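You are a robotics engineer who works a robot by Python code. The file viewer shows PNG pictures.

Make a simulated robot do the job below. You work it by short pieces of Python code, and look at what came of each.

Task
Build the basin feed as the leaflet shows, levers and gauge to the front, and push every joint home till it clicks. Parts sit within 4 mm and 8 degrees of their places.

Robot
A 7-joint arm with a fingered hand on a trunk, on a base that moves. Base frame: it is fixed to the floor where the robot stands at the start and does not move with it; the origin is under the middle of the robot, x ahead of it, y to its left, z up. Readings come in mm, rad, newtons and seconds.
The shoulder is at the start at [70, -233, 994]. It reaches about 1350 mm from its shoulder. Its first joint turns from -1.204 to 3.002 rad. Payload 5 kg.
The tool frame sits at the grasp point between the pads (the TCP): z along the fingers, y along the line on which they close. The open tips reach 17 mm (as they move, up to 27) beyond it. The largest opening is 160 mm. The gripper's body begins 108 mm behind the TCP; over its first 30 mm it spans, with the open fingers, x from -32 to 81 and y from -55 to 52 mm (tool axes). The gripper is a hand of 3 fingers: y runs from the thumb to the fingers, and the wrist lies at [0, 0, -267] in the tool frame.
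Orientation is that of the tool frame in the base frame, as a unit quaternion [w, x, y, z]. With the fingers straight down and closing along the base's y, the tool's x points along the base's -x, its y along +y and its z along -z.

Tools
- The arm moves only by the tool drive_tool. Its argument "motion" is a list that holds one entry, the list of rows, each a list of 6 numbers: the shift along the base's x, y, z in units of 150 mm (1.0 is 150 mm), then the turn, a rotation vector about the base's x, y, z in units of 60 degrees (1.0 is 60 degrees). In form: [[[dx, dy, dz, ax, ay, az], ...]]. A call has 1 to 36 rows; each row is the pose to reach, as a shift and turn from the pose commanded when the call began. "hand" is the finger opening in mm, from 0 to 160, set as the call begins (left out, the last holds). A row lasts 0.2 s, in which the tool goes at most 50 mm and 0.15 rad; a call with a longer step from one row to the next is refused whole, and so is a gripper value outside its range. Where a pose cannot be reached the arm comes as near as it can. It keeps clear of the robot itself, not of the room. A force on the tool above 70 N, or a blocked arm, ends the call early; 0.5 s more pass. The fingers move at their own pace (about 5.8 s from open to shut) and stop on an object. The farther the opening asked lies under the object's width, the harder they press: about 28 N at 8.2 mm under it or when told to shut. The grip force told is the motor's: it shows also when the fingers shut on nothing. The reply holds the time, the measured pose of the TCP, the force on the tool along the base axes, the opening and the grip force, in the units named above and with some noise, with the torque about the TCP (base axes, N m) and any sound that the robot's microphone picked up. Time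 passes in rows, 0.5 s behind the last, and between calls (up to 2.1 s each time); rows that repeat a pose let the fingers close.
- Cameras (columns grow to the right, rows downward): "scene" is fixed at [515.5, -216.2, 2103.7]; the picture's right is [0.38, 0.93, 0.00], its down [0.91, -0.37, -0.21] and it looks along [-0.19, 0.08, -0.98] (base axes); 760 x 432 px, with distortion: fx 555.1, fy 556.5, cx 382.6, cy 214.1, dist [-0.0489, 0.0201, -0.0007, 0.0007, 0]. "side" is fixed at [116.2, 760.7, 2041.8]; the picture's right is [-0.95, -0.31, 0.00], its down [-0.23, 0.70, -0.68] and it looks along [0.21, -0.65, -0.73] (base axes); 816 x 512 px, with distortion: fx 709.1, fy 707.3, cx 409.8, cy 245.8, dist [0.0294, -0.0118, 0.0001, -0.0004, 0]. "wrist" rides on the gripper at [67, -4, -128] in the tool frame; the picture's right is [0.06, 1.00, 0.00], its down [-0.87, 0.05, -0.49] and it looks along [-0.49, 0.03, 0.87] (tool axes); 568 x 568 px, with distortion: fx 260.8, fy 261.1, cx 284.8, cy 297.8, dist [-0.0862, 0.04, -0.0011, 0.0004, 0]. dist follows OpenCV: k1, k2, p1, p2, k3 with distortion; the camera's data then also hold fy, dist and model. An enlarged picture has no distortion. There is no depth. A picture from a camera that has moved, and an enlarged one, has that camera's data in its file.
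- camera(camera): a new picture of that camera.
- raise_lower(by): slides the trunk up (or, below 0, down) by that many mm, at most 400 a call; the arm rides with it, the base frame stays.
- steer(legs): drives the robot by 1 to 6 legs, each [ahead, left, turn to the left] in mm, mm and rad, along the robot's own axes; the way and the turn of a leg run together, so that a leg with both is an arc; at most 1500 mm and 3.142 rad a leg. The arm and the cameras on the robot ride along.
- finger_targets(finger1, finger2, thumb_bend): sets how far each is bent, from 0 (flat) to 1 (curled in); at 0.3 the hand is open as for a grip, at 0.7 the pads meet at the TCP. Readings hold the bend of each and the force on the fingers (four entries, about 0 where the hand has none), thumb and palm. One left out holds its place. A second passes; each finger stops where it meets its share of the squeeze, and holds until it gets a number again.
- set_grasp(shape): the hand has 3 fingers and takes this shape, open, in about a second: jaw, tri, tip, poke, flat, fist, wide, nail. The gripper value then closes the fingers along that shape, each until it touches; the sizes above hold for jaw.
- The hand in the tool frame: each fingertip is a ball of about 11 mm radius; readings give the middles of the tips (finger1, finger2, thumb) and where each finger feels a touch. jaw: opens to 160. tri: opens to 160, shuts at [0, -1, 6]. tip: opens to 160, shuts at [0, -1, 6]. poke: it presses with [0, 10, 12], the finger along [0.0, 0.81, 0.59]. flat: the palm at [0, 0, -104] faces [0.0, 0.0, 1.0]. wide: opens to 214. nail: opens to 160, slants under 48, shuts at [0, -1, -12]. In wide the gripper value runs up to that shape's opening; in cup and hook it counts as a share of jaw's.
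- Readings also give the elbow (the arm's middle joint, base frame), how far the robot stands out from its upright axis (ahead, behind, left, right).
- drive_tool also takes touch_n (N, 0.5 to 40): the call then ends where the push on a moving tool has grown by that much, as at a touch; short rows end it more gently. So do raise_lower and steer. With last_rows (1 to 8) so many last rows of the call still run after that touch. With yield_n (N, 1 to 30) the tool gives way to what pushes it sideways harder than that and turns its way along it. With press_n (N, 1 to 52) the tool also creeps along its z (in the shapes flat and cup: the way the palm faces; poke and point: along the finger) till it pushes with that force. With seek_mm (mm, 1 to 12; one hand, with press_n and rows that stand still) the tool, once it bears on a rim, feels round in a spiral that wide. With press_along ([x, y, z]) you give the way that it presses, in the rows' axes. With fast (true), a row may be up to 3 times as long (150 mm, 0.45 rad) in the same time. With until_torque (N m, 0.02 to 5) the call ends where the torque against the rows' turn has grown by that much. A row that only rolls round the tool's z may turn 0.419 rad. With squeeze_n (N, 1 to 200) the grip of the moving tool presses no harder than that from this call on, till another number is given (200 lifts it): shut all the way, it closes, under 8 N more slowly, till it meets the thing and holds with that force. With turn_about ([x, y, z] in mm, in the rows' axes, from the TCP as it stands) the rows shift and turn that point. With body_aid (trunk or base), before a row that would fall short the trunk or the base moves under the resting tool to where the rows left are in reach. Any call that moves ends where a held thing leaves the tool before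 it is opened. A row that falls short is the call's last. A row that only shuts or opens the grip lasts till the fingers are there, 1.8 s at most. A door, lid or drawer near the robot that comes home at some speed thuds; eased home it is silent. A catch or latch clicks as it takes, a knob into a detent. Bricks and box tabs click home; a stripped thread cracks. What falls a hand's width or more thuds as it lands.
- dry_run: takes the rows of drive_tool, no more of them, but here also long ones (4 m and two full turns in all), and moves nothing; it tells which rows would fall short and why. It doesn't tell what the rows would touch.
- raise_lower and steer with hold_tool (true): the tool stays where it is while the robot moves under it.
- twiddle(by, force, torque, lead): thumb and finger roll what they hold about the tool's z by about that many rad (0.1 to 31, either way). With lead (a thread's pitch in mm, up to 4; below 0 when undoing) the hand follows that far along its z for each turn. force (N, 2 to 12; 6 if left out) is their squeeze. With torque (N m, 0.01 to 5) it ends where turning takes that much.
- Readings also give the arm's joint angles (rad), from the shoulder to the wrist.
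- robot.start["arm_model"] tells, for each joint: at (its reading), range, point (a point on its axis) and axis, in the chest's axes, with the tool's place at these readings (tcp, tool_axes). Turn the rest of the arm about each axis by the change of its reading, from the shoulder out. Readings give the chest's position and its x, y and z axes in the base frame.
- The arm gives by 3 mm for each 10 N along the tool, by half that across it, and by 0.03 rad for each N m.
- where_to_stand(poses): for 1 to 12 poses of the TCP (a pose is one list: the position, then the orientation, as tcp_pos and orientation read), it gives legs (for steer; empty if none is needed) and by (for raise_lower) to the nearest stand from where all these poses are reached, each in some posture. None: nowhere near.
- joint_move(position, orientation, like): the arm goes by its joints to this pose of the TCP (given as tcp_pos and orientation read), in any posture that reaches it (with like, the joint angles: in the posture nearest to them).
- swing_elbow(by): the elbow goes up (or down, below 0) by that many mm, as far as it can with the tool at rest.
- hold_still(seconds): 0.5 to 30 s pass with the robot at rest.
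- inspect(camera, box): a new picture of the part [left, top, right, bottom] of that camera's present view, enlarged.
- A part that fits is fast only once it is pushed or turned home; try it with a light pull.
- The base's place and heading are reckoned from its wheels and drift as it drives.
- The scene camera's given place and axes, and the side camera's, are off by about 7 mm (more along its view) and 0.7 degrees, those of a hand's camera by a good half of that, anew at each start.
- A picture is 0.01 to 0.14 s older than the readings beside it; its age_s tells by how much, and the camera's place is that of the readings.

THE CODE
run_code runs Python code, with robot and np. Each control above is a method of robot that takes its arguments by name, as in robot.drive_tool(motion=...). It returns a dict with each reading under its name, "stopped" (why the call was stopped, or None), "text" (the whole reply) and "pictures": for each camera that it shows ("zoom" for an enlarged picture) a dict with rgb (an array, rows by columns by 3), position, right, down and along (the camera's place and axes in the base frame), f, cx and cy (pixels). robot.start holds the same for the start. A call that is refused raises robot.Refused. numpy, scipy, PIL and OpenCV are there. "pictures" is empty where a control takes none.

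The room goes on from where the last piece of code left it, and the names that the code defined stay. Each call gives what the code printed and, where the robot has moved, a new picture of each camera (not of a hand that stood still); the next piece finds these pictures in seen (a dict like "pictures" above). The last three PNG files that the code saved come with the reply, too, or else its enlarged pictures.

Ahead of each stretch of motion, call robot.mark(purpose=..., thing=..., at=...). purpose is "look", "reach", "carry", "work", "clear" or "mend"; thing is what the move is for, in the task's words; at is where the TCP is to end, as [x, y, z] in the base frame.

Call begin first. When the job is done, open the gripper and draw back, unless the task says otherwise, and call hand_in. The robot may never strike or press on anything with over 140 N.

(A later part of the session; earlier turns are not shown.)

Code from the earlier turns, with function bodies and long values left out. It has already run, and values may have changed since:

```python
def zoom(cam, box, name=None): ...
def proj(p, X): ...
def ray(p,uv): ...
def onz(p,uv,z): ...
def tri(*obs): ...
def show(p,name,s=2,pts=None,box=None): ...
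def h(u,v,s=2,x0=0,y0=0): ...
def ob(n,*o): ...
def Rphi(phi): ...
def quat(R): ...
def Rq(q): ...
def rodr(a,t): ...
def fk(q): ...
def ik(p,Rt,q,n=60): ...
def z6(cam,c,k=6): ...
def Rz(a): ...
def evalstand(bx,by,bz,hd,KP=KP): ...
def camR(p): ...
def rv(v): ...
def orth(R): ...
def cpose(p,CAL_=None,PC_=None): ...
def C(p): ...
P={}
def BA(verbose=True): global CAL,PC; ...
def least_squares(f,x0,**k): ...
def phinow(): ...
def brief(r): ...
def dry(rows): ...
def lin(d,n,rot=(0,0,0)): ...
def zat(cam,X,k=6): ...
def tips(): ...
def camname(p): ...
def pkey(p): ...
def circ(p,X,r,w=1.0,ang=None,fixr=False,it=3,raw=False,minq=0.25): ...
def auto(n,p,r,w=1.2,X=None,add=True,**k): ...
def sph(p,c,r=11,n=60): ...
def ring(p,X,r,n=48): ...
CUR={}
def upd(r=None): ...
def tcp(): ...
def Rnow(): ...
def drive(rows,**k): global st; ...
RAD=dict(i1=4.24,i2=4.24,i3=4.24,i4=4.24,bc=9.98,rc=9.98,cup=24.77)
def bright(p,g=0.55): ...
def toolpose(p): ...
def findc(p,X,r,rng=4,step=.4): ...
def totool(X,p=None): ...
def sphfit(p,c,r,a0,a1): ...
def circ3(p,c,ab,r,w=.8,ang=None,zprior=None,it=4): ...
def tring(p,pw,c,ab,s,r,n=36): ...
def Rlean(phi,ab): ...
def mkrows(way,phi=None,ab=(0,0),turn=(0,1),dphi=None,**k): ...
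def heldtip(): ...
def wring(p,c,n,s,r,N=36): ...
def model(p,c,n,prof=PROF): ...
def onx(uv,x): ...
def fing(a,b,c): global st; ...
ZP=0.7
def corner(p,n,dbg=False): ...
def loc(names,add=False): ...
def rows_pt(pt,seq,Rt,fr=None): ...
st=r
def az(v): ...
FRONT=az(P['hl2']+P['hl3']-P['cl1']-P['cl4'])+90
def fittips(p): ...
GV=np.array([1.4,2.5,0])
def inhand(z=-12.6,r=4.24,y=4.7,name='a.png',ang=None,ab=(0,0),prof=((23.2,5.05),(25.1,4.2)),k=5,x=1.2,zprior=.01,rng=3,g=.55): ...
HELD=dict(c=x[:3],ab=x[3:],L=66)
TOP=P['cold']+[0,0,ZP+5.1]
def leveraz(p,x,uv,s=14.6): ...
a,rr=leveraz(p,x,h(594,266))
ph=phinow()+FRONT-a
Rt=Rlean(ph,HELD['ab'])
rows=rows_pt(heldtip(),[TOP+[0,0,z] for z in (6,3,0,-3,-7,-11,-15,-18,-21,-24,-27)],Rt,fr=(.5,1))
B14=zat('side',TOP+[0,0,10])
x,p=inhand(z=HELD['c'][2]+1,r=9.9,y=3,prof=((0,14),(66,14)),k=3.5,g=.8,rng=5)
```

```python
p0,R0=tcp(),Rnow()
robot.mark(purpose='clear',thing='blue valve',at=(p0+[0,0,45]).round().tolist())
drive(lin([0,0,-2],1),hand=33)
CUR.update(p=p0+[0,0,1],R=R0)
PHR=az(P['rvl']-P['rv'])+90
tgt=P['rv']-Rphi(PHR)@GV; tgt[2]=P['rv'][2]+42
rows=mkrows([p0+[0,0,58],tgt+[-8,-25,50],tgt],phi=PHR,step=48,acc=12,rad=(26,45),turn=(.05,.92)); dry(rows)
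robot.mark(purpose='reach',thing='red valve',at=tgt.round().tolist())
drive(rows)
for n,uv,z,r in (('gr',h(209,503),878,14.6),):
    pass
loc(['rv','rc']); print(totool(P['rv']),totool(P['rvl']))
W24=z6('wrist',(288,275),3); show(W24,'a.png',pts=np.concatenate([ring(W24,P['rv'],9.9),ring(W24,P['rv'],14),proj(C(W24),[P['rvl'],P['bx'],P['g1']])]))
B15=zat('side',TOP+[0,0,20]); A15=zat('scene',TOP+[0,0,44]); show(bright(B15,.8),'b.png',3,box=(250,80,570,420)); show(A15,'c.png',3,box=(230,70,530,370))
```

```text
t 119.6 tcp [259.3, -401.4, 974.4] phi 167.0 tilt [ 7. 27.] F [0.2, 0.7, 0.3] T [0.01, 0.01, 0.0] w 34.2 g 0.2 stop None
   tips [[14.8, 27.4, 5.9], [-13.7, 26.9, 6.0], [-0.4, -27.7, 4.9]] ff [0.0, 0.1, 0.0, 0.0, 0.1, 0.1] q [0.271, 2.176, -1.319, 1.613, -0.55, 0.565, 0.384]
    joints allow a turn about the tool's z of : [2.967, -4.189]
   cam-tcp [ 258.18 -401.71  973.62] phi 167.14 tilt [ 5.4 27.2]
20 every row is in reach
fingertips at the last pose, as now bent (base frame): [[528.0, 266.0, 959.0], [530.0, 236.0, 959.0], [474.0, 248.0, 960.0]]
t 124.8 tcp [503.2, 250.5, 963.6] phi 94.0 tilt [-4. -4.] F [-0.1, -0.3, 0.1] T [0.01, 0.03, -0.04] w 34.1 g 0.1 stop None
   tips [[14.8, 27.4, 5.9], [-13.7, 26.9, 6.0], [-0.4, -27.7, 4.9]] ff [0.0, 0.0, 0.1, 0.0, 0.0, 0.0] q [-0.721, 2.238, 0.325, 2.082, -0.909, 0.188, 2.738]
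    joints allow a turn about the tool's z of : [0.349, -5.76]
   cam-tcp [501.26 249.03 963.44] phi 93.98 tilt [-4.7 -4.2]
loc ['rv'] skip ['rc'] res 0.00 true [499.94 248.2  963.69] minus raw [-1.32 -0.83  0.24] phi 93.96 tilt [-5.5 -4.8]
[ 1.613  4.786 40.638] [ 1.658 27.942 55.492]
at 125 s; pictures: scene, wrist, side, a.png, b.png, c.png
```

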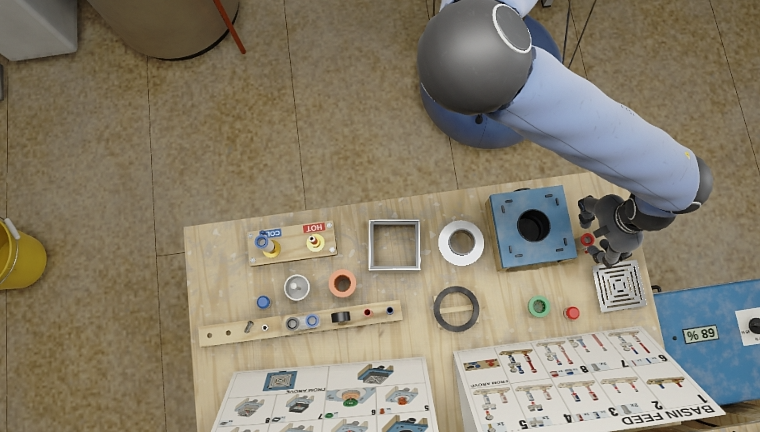

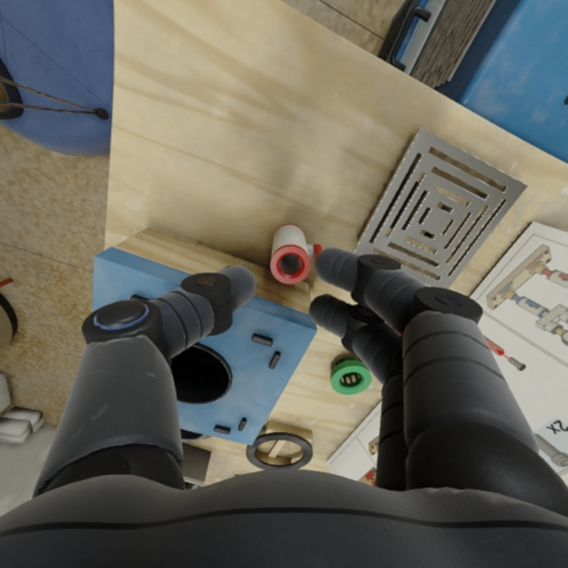

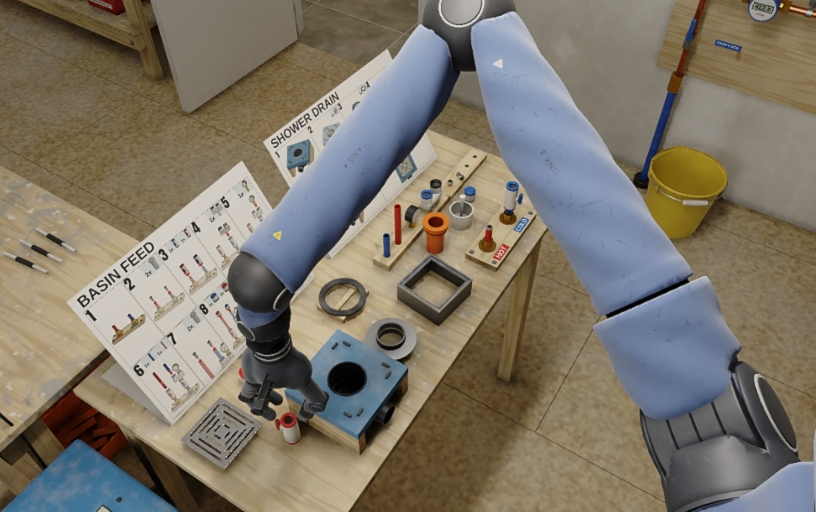

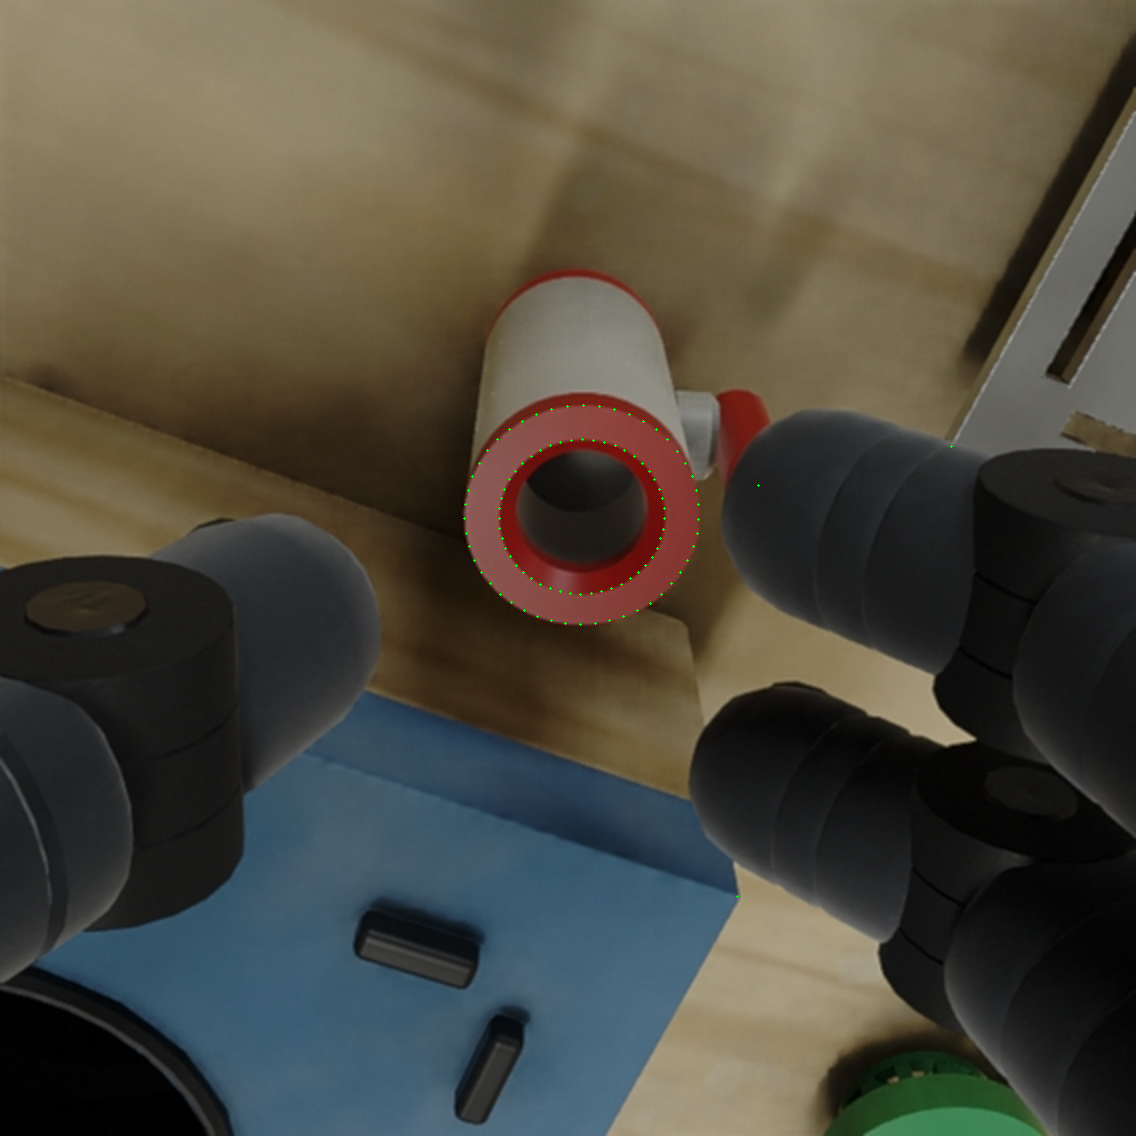

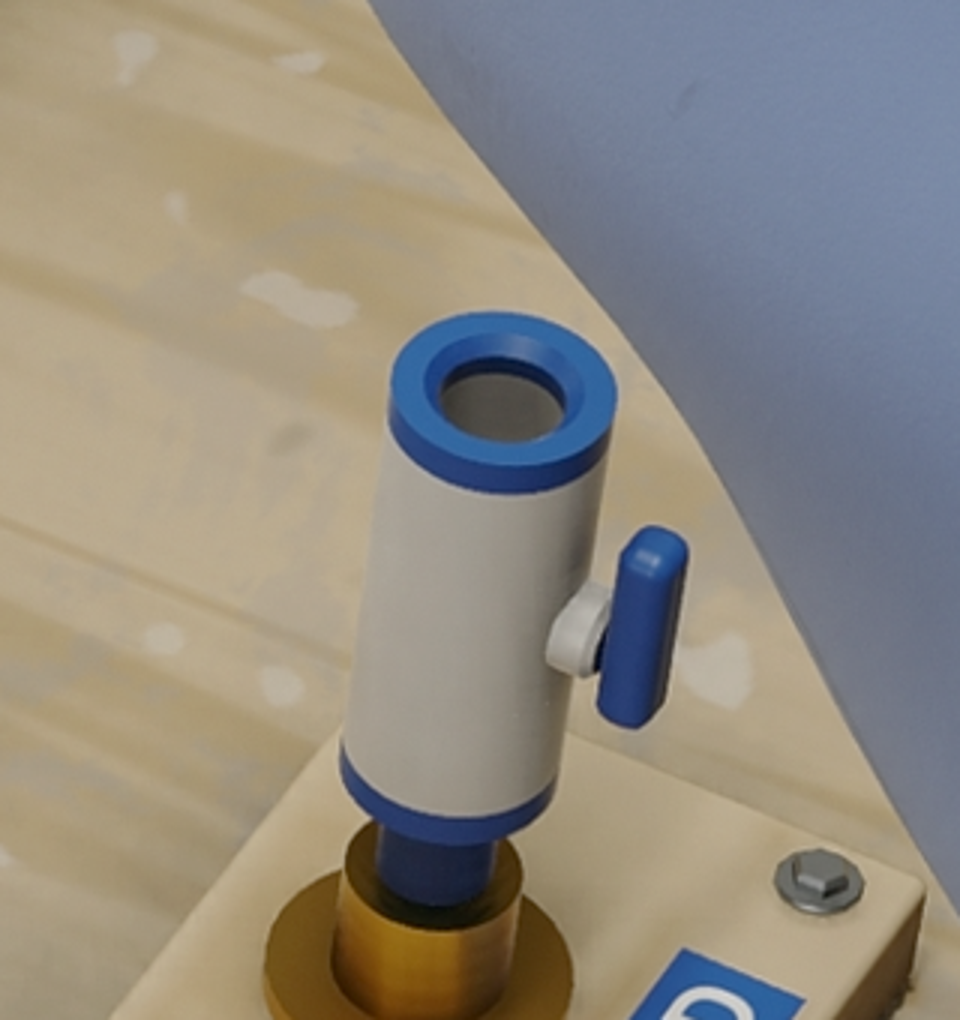

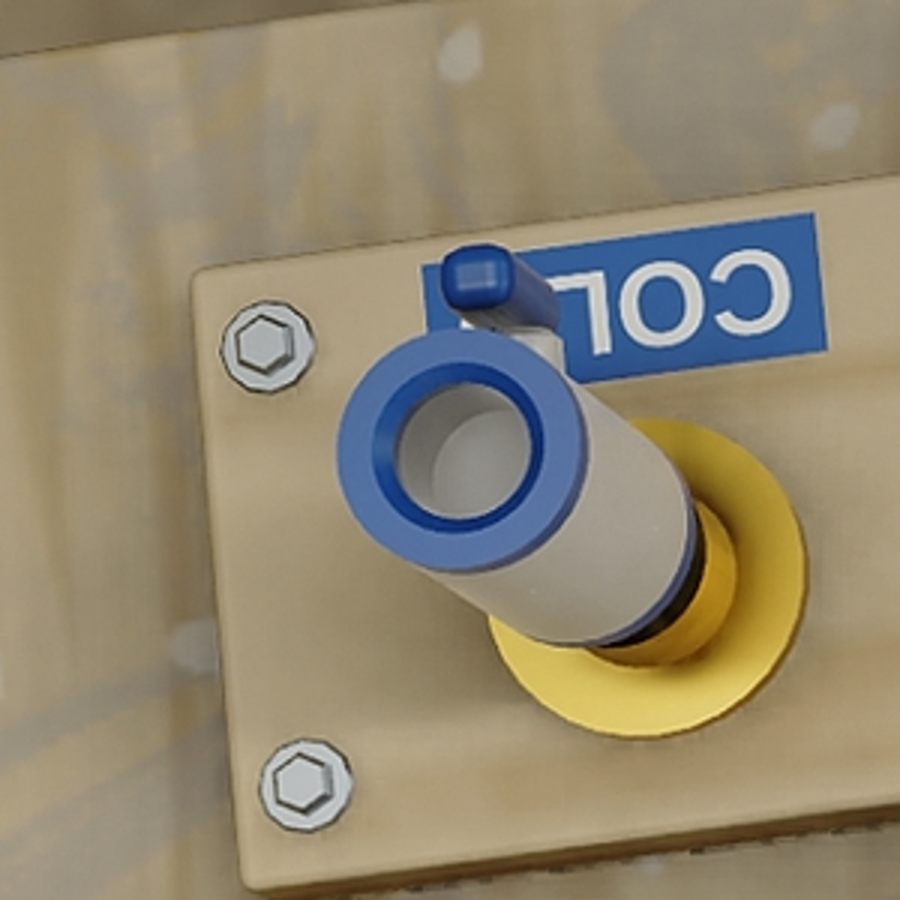

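```python
def two(X,r,rng=2.5,ra=None,angs=None):
    a=zat('scene',X); b=zat('side',X); o=[]
    for p,rr,an in ((a,ra or r,None),(b,r,angs)):
        Y,r2,rms,sh,E=circ(p,findc(p,np.array(X,float),rr,rng=rng),rr,.7,ang=an); o.append((C(p),proj(C(p),Y)[0])); print('  ',camname(p),Y.round(2),'r %.2f inl %.2f'%(r2,sh))
    Y,e=tri(*o); print('  two',Y.round(2),e); return Y
P['bvt']=two(TOP+[0,0,44.5],9.9); RAD['bvt']=9.9
L,e=tri((C(A15),h(476,275,3,230,70)),(C(B15),h(655,547,3,250,80))); print(L,e,az(L-P['bvt']),P['bvt']-P['cold'])
GV=np.array([1.4,3.0,0])
tgt=P['rv']-Rphi(PHR)@GV; tgt[2]=P['rv'][2]-2.6
robot.mark(purpose='reach',thing='red valve',at=tgt.round().tolist())
drive(mkrows([tgt+[0,0,26],tgt],phi=PHR,step=10,acc=6,rad=8,turn=(0,.5)),touch_n=4)
loc(['rv']); e=totool(P['rv'])-[GV[0],GV[1],-2.6]; print('off',e)
if np.linalg.norm(e[:2])<3 and st['stopped'] is None:
    drive(lin(Rnow()@(e*[.8,.8,.5]),1)*4,hand=0,squeeze_n=25)
    x,p=inhand(z=-3,r=9.9,y=3,prof=((0,14),(66,14)),k=3.5,g=.8)
```

```text
scene [ 257.05 -398.38  982.01] r 9.91 inl 1.00
   side [ 256.72 -397.94  982.01] r 9.90 inl 0.82
  two [ 256.85 -398.5   981.46] [0.1, 0.1]
[ 234.762 -392.22   966.338] [0.2, 0.2] 164.13813538718483 [-0.077  0.032 49.749]
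t 127.1 tcp [503.9, 249.0, 919.9] phi 93.9 tilt [6. 3.] F [0.1, 0.5, 0.4] T [-0.01, -0.01, -0.01] w 34.1 g 0.1 stop None
   tips [[14.8, 27.4, 5.9], [-13.7, 26.9, 6.0], [-0.4, -27.7, 4.9]] ff [0.1, 0.0, 0.0, 0.0, 0.1, 0.1] q [-0.803, 2.232, 0.326, 2.065, -0.857, 0.126, 2.73]
    joints allow a turn about the tool's z of : [0.349, -5.76]
   cam-tcp [503.05 248.31 920.8 ] phi 93.84 tilt [4.3 2.1]
loc ['rv'] skip [] res 0.00 true [501.75 247.15 921.29] minus raw [-1.29 -1.16  0.48] phi 93.82 tilt [3.7 1.4]
off [ 1.213 -0.186  0.884]
t 128.4 tcp [504.6, 249.6, 919.7] phi 93.9 tilt [6. 3.] F [-0.6, 0.1, -0.9] T [-0.01, -0.07, -0.02] w 19.0 g 17.9 stop None
   tips [[15.0, 20.0, 5.9], [-14.9, 19.4, 5.6], [0.5, -20.7, 4.1]] ff [6.4, 6.0, 0.0, 0.1, 12.6, 0.0] q [-0.806, 2.234, 0.328, 2.065, -0.855, 0.124, 2.733]
    mean force : [0.16, 0.11, 0.24]
    touch : [[10.0, 14.7, 6.5], [-10.0, 13.0, 5.7], [0.7, -10.7, 4.8]]
    joints allow a turn about the tool's z of : [0.349, -5.76]
   cam-tcp [503.34 249.46 919.94] phi 93.89 tilt [5.3 1.6]
in hand [ 1.49  3.87 -3.53] tilt deg [-0.2 -1.7] inl 0.95
at 128 s; pictures: scene, wrist, side, a.png
```

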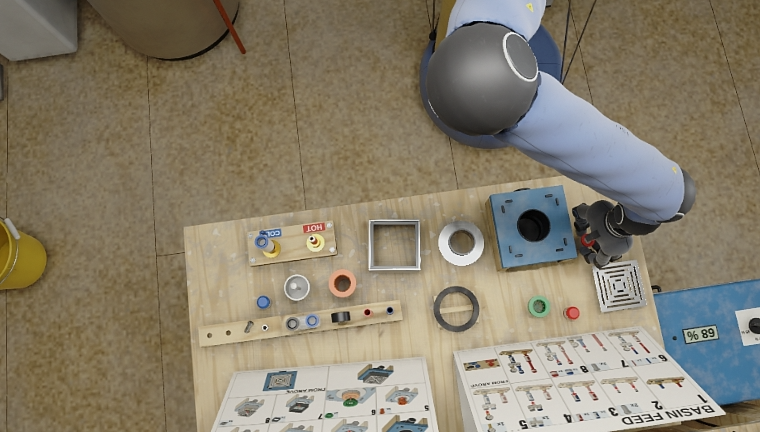

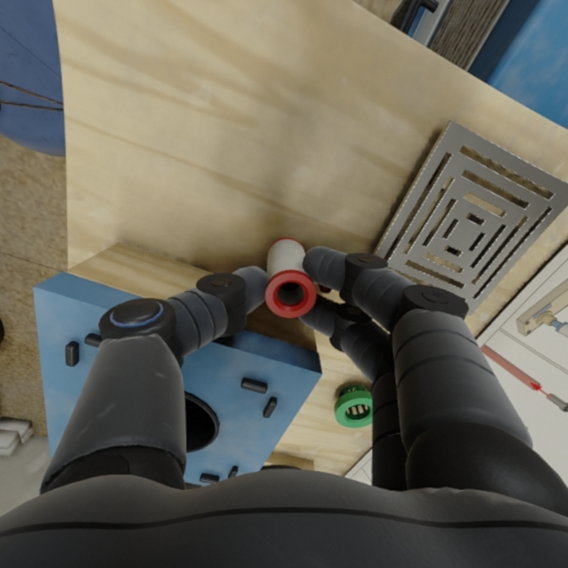

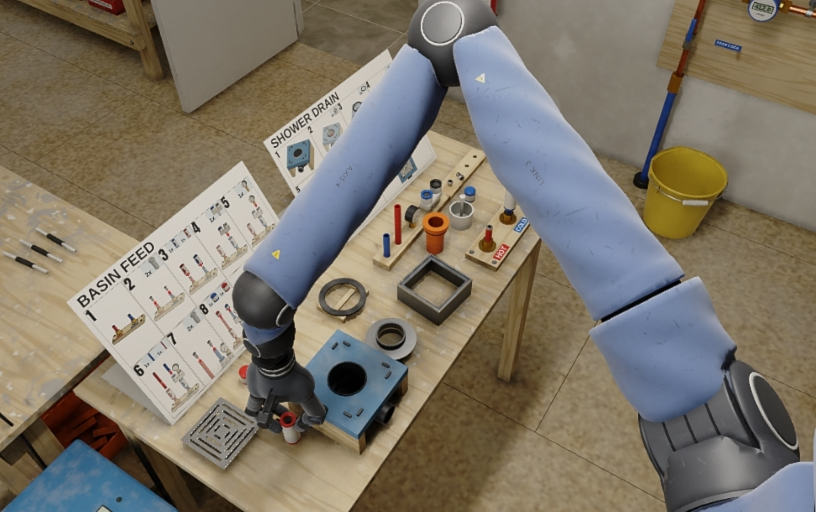

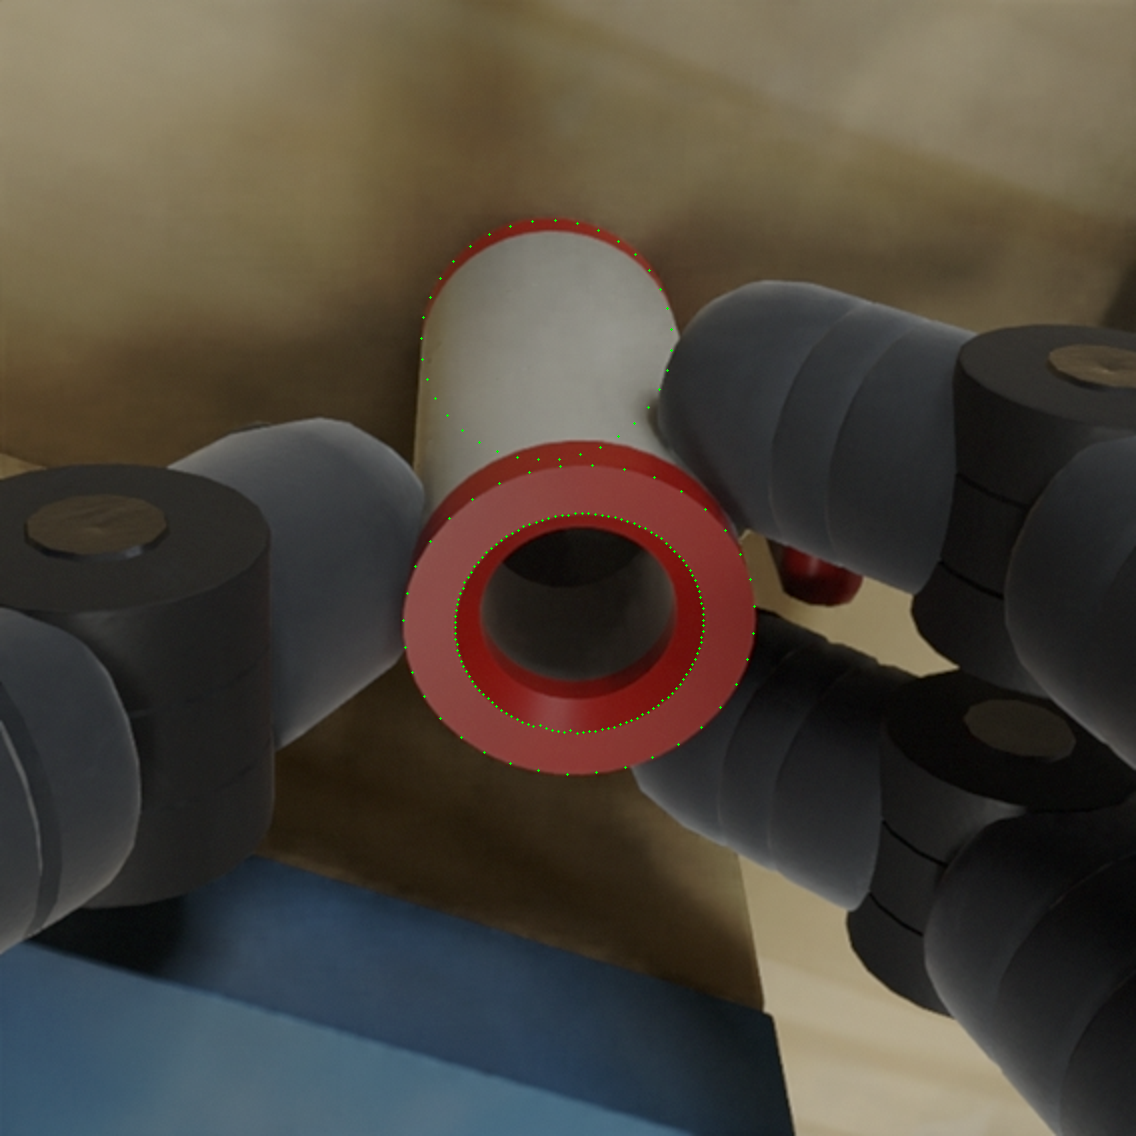

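```python
import inspect as _i
print(tcp(), phinow(), x)
for k,v in P.items(): print(k,np.round(v,1))
print(RAD)
print({k:v for k,v in st.items() if k not in ('pictures','text')})
```

```text
[503.342 249.462 919.941] 93.89174363848166 [ 1.491  3.873 -3.531 -0.003 -0.03 ]
hot [ 281.3 -301.8  931.7]
cold [ 256.9 -398.5  931.7]
hotfl [ 281.3 -301.7  879.1]
coldfl [ 256.8 -398.5  878.9]
hl1 [ 232.6 -315.1  875.8]
hl2 [ 244.8 -266.8  875.8]
hl3 [ 262.1 -271.2  875.8]
hl4 [ 249.9 -319.5  875.7]
cl1 [ 208.1 -412.   875.8]
cl2 [ 220.4 -363.6  875.8]
cl3 [ 237.7 -368.1  875.8]
cl4 [ 225.5 -416.4  875.8]
i1 [ 385.4 -591.8  887.1]
i2 [ 395.6 -551.1  887.1]
i3 [ 405.9 -510.4  887.1]
i4 [ 415.8 -469.4  887.1]
bv [ 287.2 -564.5  923. ]
bvl [ 288.1 -541.2  908.4]
bc [ 362.4 -454.7  889. ]
mk [ 433.1 -402.9  933.4]
mb [ 443.4 -362.3  933.3]
r1 [ 358.2 -609.5  872.8]
r2 [ 403.6 -430.3  878.4]
r3 [ 468.3 -174.2  878.5]
r4 [ 510.4 -184.5  878.4]
rp [ 472.5 -247.2  990.3]
bp [ 483.5 -203.1  940.8]
or [ 394.9 -274.8  943. ]
cup [ 361.6 -372.7  899.1]
knob [ 361.7 -372.8  939.9]
rv [504.4 249.9 923. ]
rvl [527.4 251.5 908. ]
rc [637.  164.  889.1]
bx [530.1 207.2 936.6]
g1 [560.6 250.1 877.1]
g2 [659.8 225.1 877.1]
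t1 [601.2 159.2 857. ]
t2 [692.6 214.8 857. ]
t3 [ 319.9 -423.3  857. ]
t4 [ 306.5 -470.8  857. ]
t5 [ 315.9 -592.1  857. ]
hi [ 281.2 -302.5  937.5]
bvt [ 256.9 -398.5  981.5]
{'i4': 4.24, 'bc': 9.98, 'rc': 9.98, 'cup': 24.77, 'rv': 9.9, 'mk': 9.88, 'mb': 9.88, 'or': 18.16, 'hi': 4.24, 'bvt': 9.9}
{'stopped': None, 'time': 128.4, 'tcp_pos': [504.6, 249.6, 919.7], 'orientation': [0.001, 0.683, 0.731, 0.003], 'ft_force': [-0.6, 0.1, -0.9], 'mean force': [0.16, 0.11, 0.24], 'torque': [-0.01, -0.07, -0.02], 'width': 19.0, 'grip_force': 17.9, 'shape': 'jaw', 'bend': [0.65, 0.66, 0.65], 'finger forces': [6.4, 6.0, 0.0, 0.1, 12.6, 0.0], 'fingertips': [[15.0, 20.0, 5.9], [-14.9, 19.4, 5.6], [0.5, -20.7, 4.1]], 'touch': [[10.0, 14.7, 6.5], [-10.0, 13.0, 5.7], [0.7, -10.7, 4.8]], 'joint angles': [-0.806, 2.234, 0.328, 2.065, -0.855, 0.124, 2.733], 'elbow': [305.3, -17.6, 1552.7], "joints allow a turn about the tool's z of": [0.349, -5.76], 'trunk travel left (down, up)': [-725.0, 215.0], 'robot x, y, heading': [-230.5, 513.7, 0.31], 'stands out': [696.0, 280.0, 280.0, 779.0], 'chest position': [-224.8, 505.1, 1334.9], 'chest axes': [[0.9526, 0.3041, -0.0036], [-0.3041, 0.9526, 0.0052], [0.0051, -0.0039, 1.0]]}
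at 128 s; pictures: none, as the robot has not moved
```

```python
RAD.pop('rv',None); HELD=dict(c=x[:3].copy(),ab=x[3:].copy(),L=66); TOP=P['hot']+[0,0,ZP+5.1]
Rt=Rlean(255.8,HELD['ab']); tgt=TOP+[0,0,8]-Rt@heldtip(); print(tgt)
p0=tcp()
way=[p0+[0,0,125],tgt+[0,0,45],tgt]
rows=mkrows(way,dphi=255.8-phinow(),ab=HELD['ab'],turn=(0.15,0.9))
dry(rows)
```

```text
[ 285.35  -301.243 1007.859]
29 every row is in reach
fingertips at the last pose, as now bent (base frame): [[262.0, -310.0, 1004.0], [270.0, -281.0, 1004.0], [304.0, -305.0, 1005.0]]
at 128 s; pictures: scene, wrist, side
```

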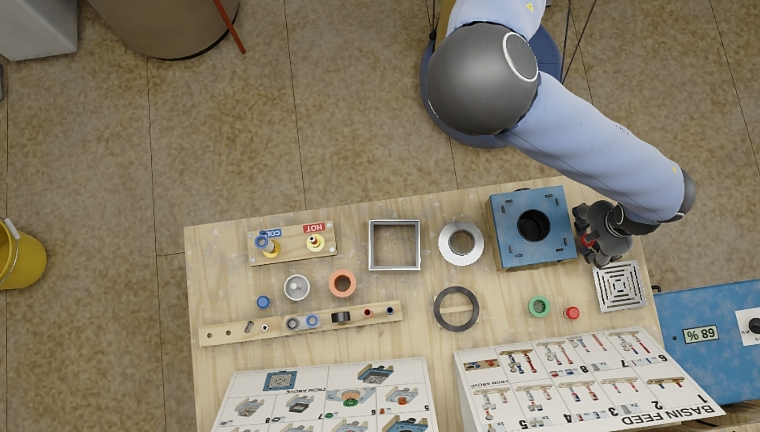

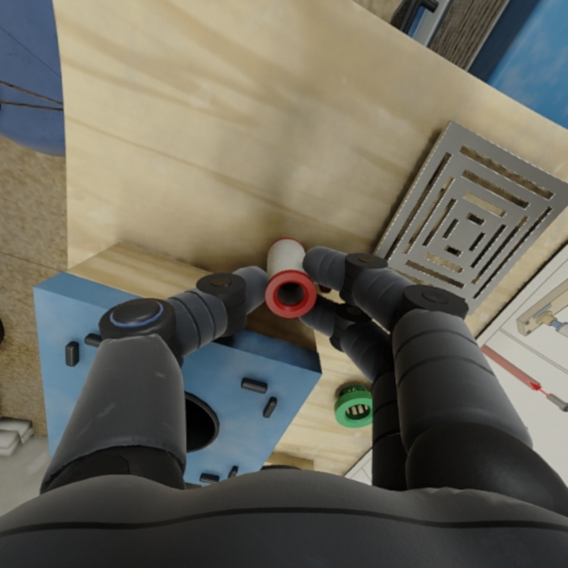

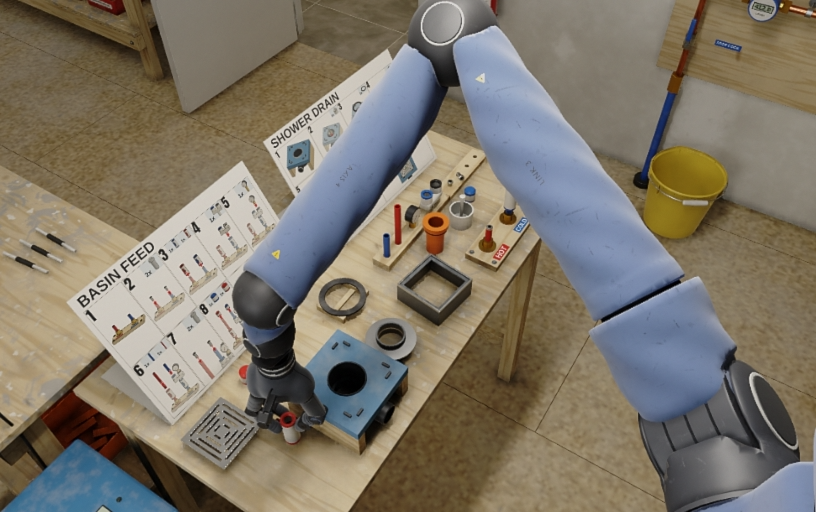

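```python
robot.mark(purpose='carry',thing='red valve',at=[float(v) for v in tgt-[0,0,30]])
r=drive(rows)
loc(['cl','hl','cup','or','bvt','mk','mb','bc'])
x,p=inhand(z=-3.5,r=9.9,y=3.9,x=1.5,ab=HELD['ab'],prof=((0,14),(66,14)),k=3.5,g=.8)
HELD=dict(c=x[:3].copy(),ab=x[3:].copy(),L=66)
print('tip-top',tcp()+Rnow()@heldtip()-TOP,'axis',Rnow()@np.r_[HELD['ab'],1])
```

```text
t 134.8 tcp [285.3, -299.3, 1009.3] phi 255.8 tilt [-32.  -2.] F [0.0, -0.6, -0.9] T [0.02, 0.03, 0.0] w 19.0 g 25.2 stop None
   tips [[15.3, 19.5, 6.0], [-15.2, 17.6, 5.1], [0.0, -19.2, 4.6]] ff [10.4, 11.2, 0.0, 0.1, 20.9, 0.0] q [0.185, 2.269, -1.148, 1.819, -0.6, 0.483, -1.011]
    touch : [[9.0, 13.6, 6.2], [-10.2, 12.4, 4.7], [1.2, -10.4, 4.8]]
    joints allow a turn about the tool's z of : [4.189, -2.443]
   cam-tcp [ 285.25 -300.99 1010.15] phi 255.69 tilt [-28.2  -0.7]
loc ['cl2', 'cl3', 'hl1', 'hl4', 'cup', 'bvt', 'mk', 'bc'] skip ['cl1', 'cl4', 'hl2', 'hl3', 'or', 'mb!'] res 0.27 true [ 284.98 -300.55 1009.95] minus raw [-0.26  0.45 -0.21] phi 255.77 tilt [-30.8   0.4]
in hand [ 1.75  3.98 -3.49] tilt deg [-1.5 -2.1] inl 0.99
tip-top [ 0.155  1.612 10.066] axis [ 0.01   0.017 -1.001]
at 135 s; pictures: scene, wrist, side, a.png
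```

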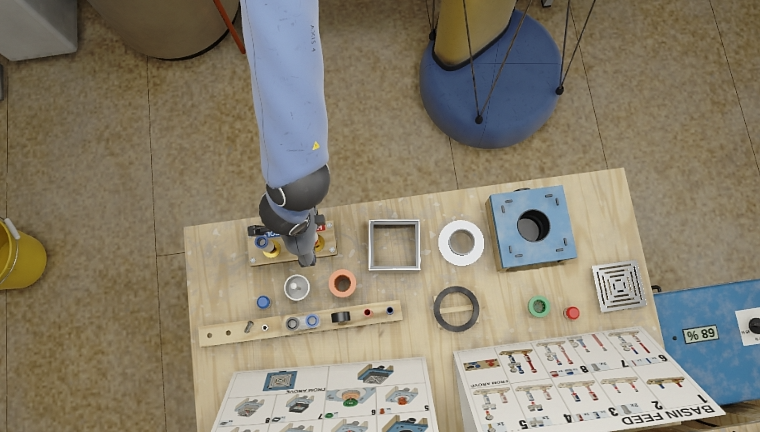

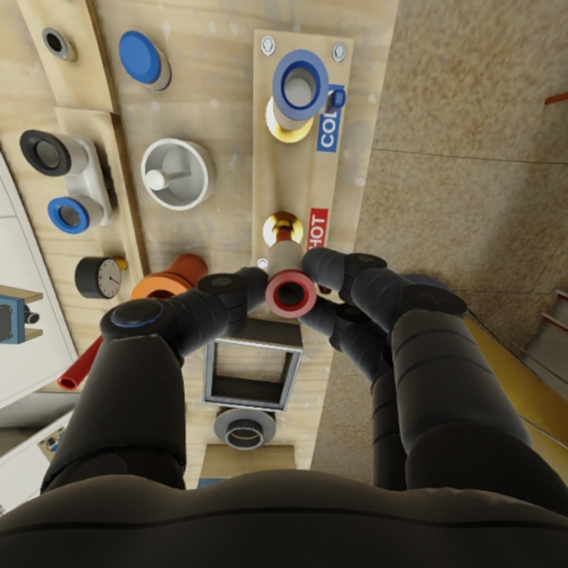

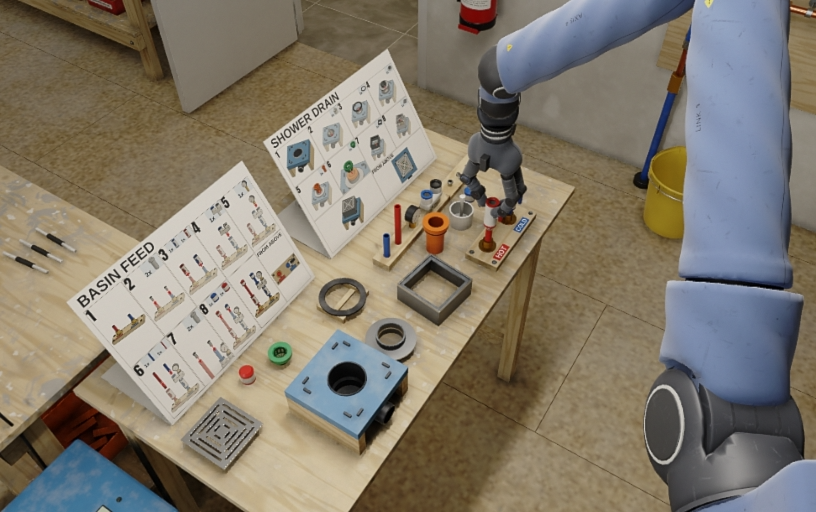

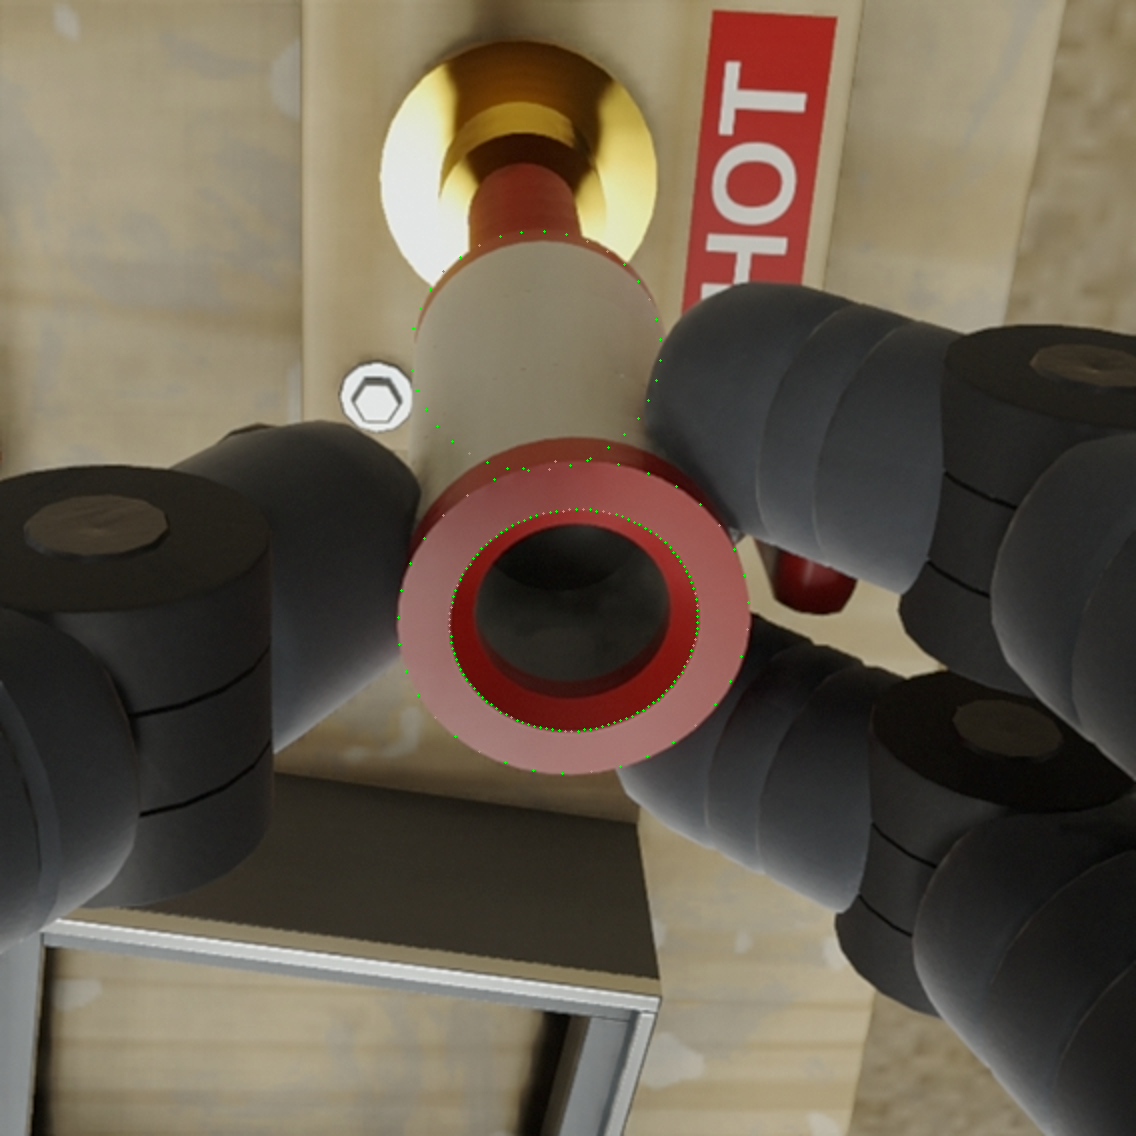

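```python
pb=zat('wrist',P['bvt']+[-12,3,-10],5); show(bright(pb,.6),'b.png',1.5)
t,R=toolpose(CUR['pic'])
pr=zat('wrist',t+R@[1,22,12],6); show(bright(pr,.5),'a.png',1.5)
ps=zat('side',P['hot']+[0,0,40],6); show(bright(ps,.8),'c.png',1.5)
```

```text
at 135 s; pictures: b.png, a.png, c.png
```

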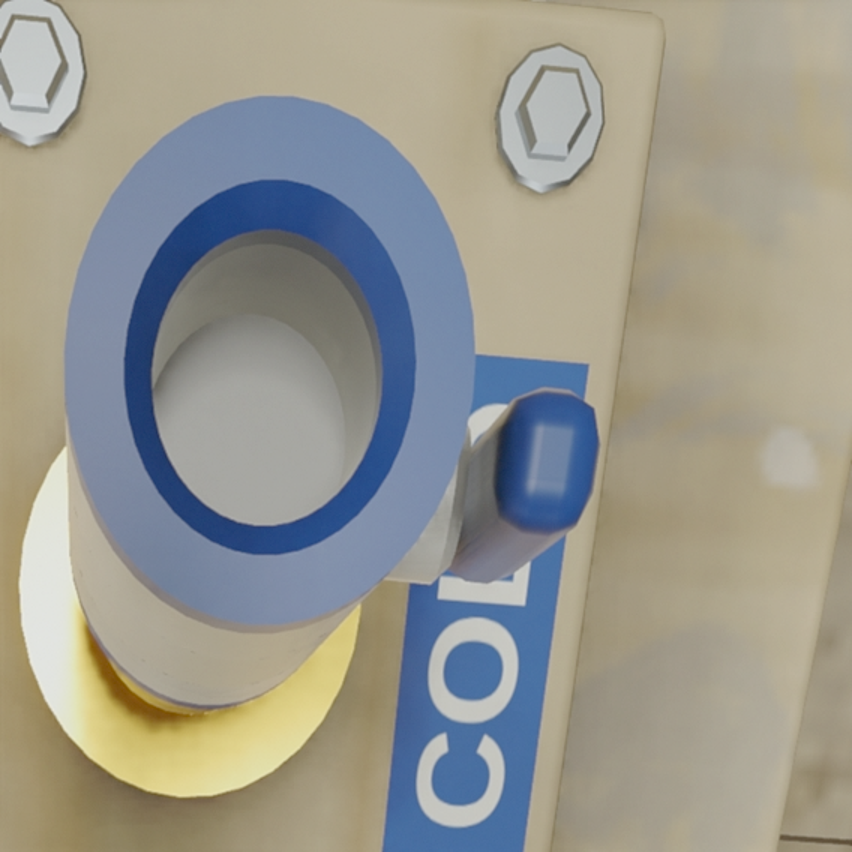

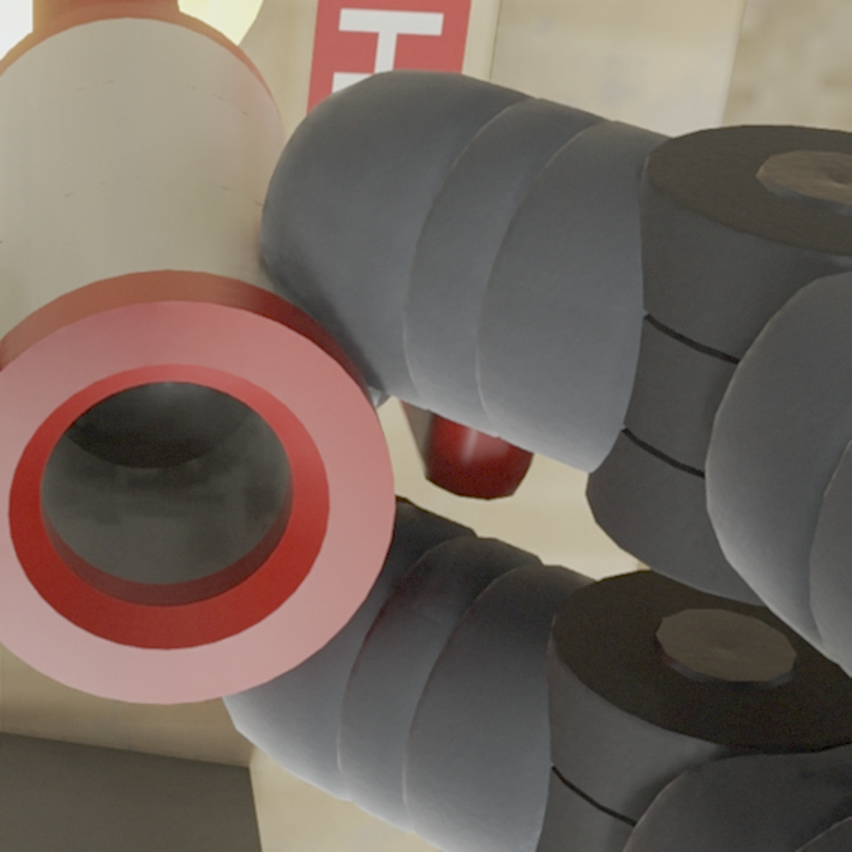

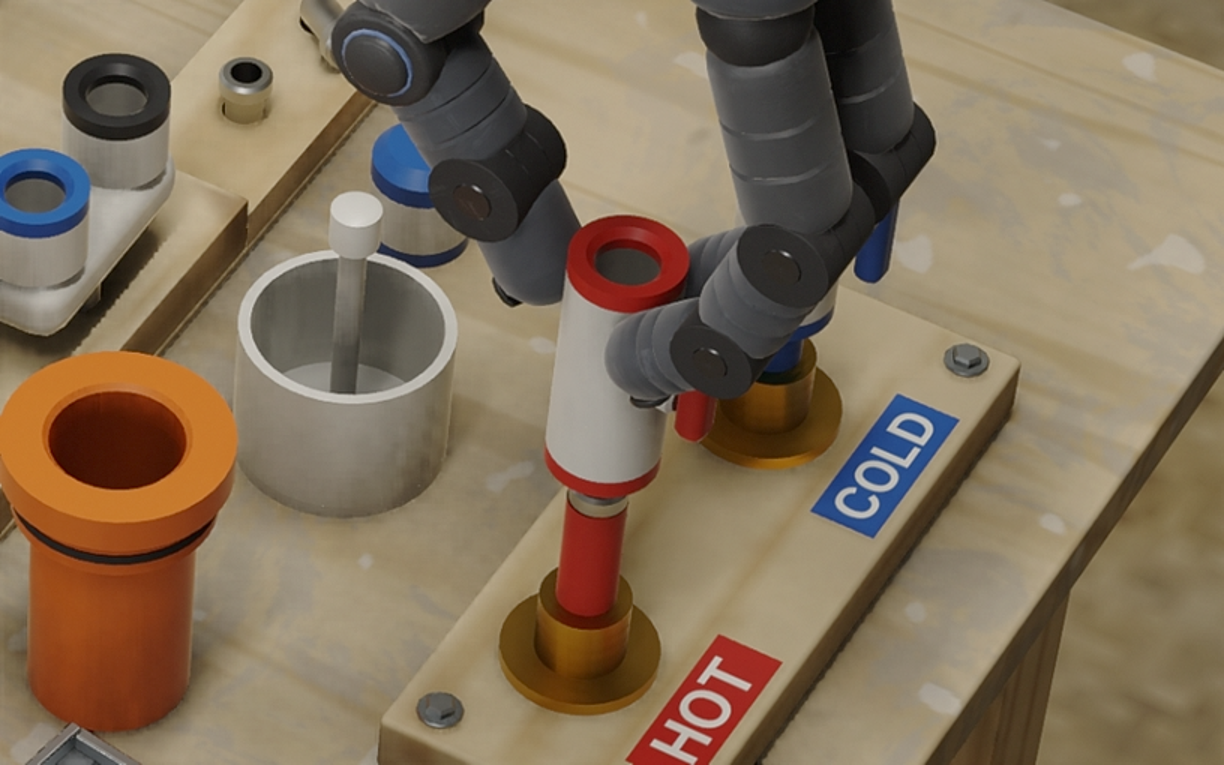

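```python
q=C(pb)
for s in (14.6,16,17):
    c=onz(q,h(548,459,1.5),P['bvt'][2]-14.6); a=onz(q,h(547,532,1.5),P['bvt'][2]-s); b=onz(q,h(555,389,1.5),P['bvt'][2]-s)
    print(s,az(c-P['bvt']),az(a-P['bvt']),az(b-P['bvt']),np.linalg.norm((c-P['bvt'])[:2]),np.linalg.norm(a-b), 'red edge',leveraz(pr,x,h(482,498,1.5),s))
```

```text
14.6 164.07308305908128 153.41189189459678 174.59014780549268 22.637608870836964 8.628722289139318 red edge (np.float64(152.05785903388764), np.float64(23.822773150520344))
16 164.07308305908128 154.07780440739947 175.20836210140115 22.637608870836964 8.698664044282708 red edge (np.float64(150.66370008954073), np.float64(24.34074864449277))
17 164.07308305908128 154.54572150427651 175.6395643771869 22.637608870836964 8.748622440813635 red edge (np.float64(149.70403740496783), np.float64(24.719239011978782))
at 135 s; pictures: none, as the robot has not moved
```

```python
qs=C(ps)
# blue: find s at which the lowest point of the lever lies at radius ~23
t,R=tcp(),Rnow(); n=np.r_[x[3:],1]; n/=np.linalg.norm(n); ct=t+R@x[:3]; nw=R@n
def levpts(ct,nw,a,s0=14.6,s1=46,r0=19.4,r1=26,w=4.0,b=2.2):
    e1=np.array([np.cos(np.radians(a)),np.sin(np.radians(a)),0]); e1-=nw*(e1@nw); e1/=np.linalg.norm(e1); e2=np.cross(e1,nw); o=[]
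    for s,sh in ((s0,b),(s0+b,0),(s1-b,0),(s1,b)):
        for rr,ww in ((r0+sh,w-b),(r0+b,w-sh),(r1-b,w-sh),(r1-sh,w-b)):
            for sg in (1,-1): o.append(ct+nw*s+e1*rr+e2*ww*sg)
    return np.array(o)
dn=np.array([0,0,-1.])
show(bright(pb,.6),'b.png',3,pts=proj(C(pb),levpts(P['bvt'],dn,164.1)),box=(250,220,450,420))
show(bright(pr,.5),'a.png',3,pts=proj(C(pr),levpts(ct,nw,162)),box=(220,200,420,400))
show(bright(ps,.8),'c.png',4,pts=np.concatenate([proj(qs,levpts(ct,nw,162)),proj(qs,levpts(P['bvt'],dn,164.1)),wring(ps,ct,nw,0,14),wring(ps,ct,nw,66,14),wring(ps,P['bvt'],dn,66,14)]),box=(350,120,620,350))
```

```text
at 135 s; pictures: b.png, a.png, c.png
```

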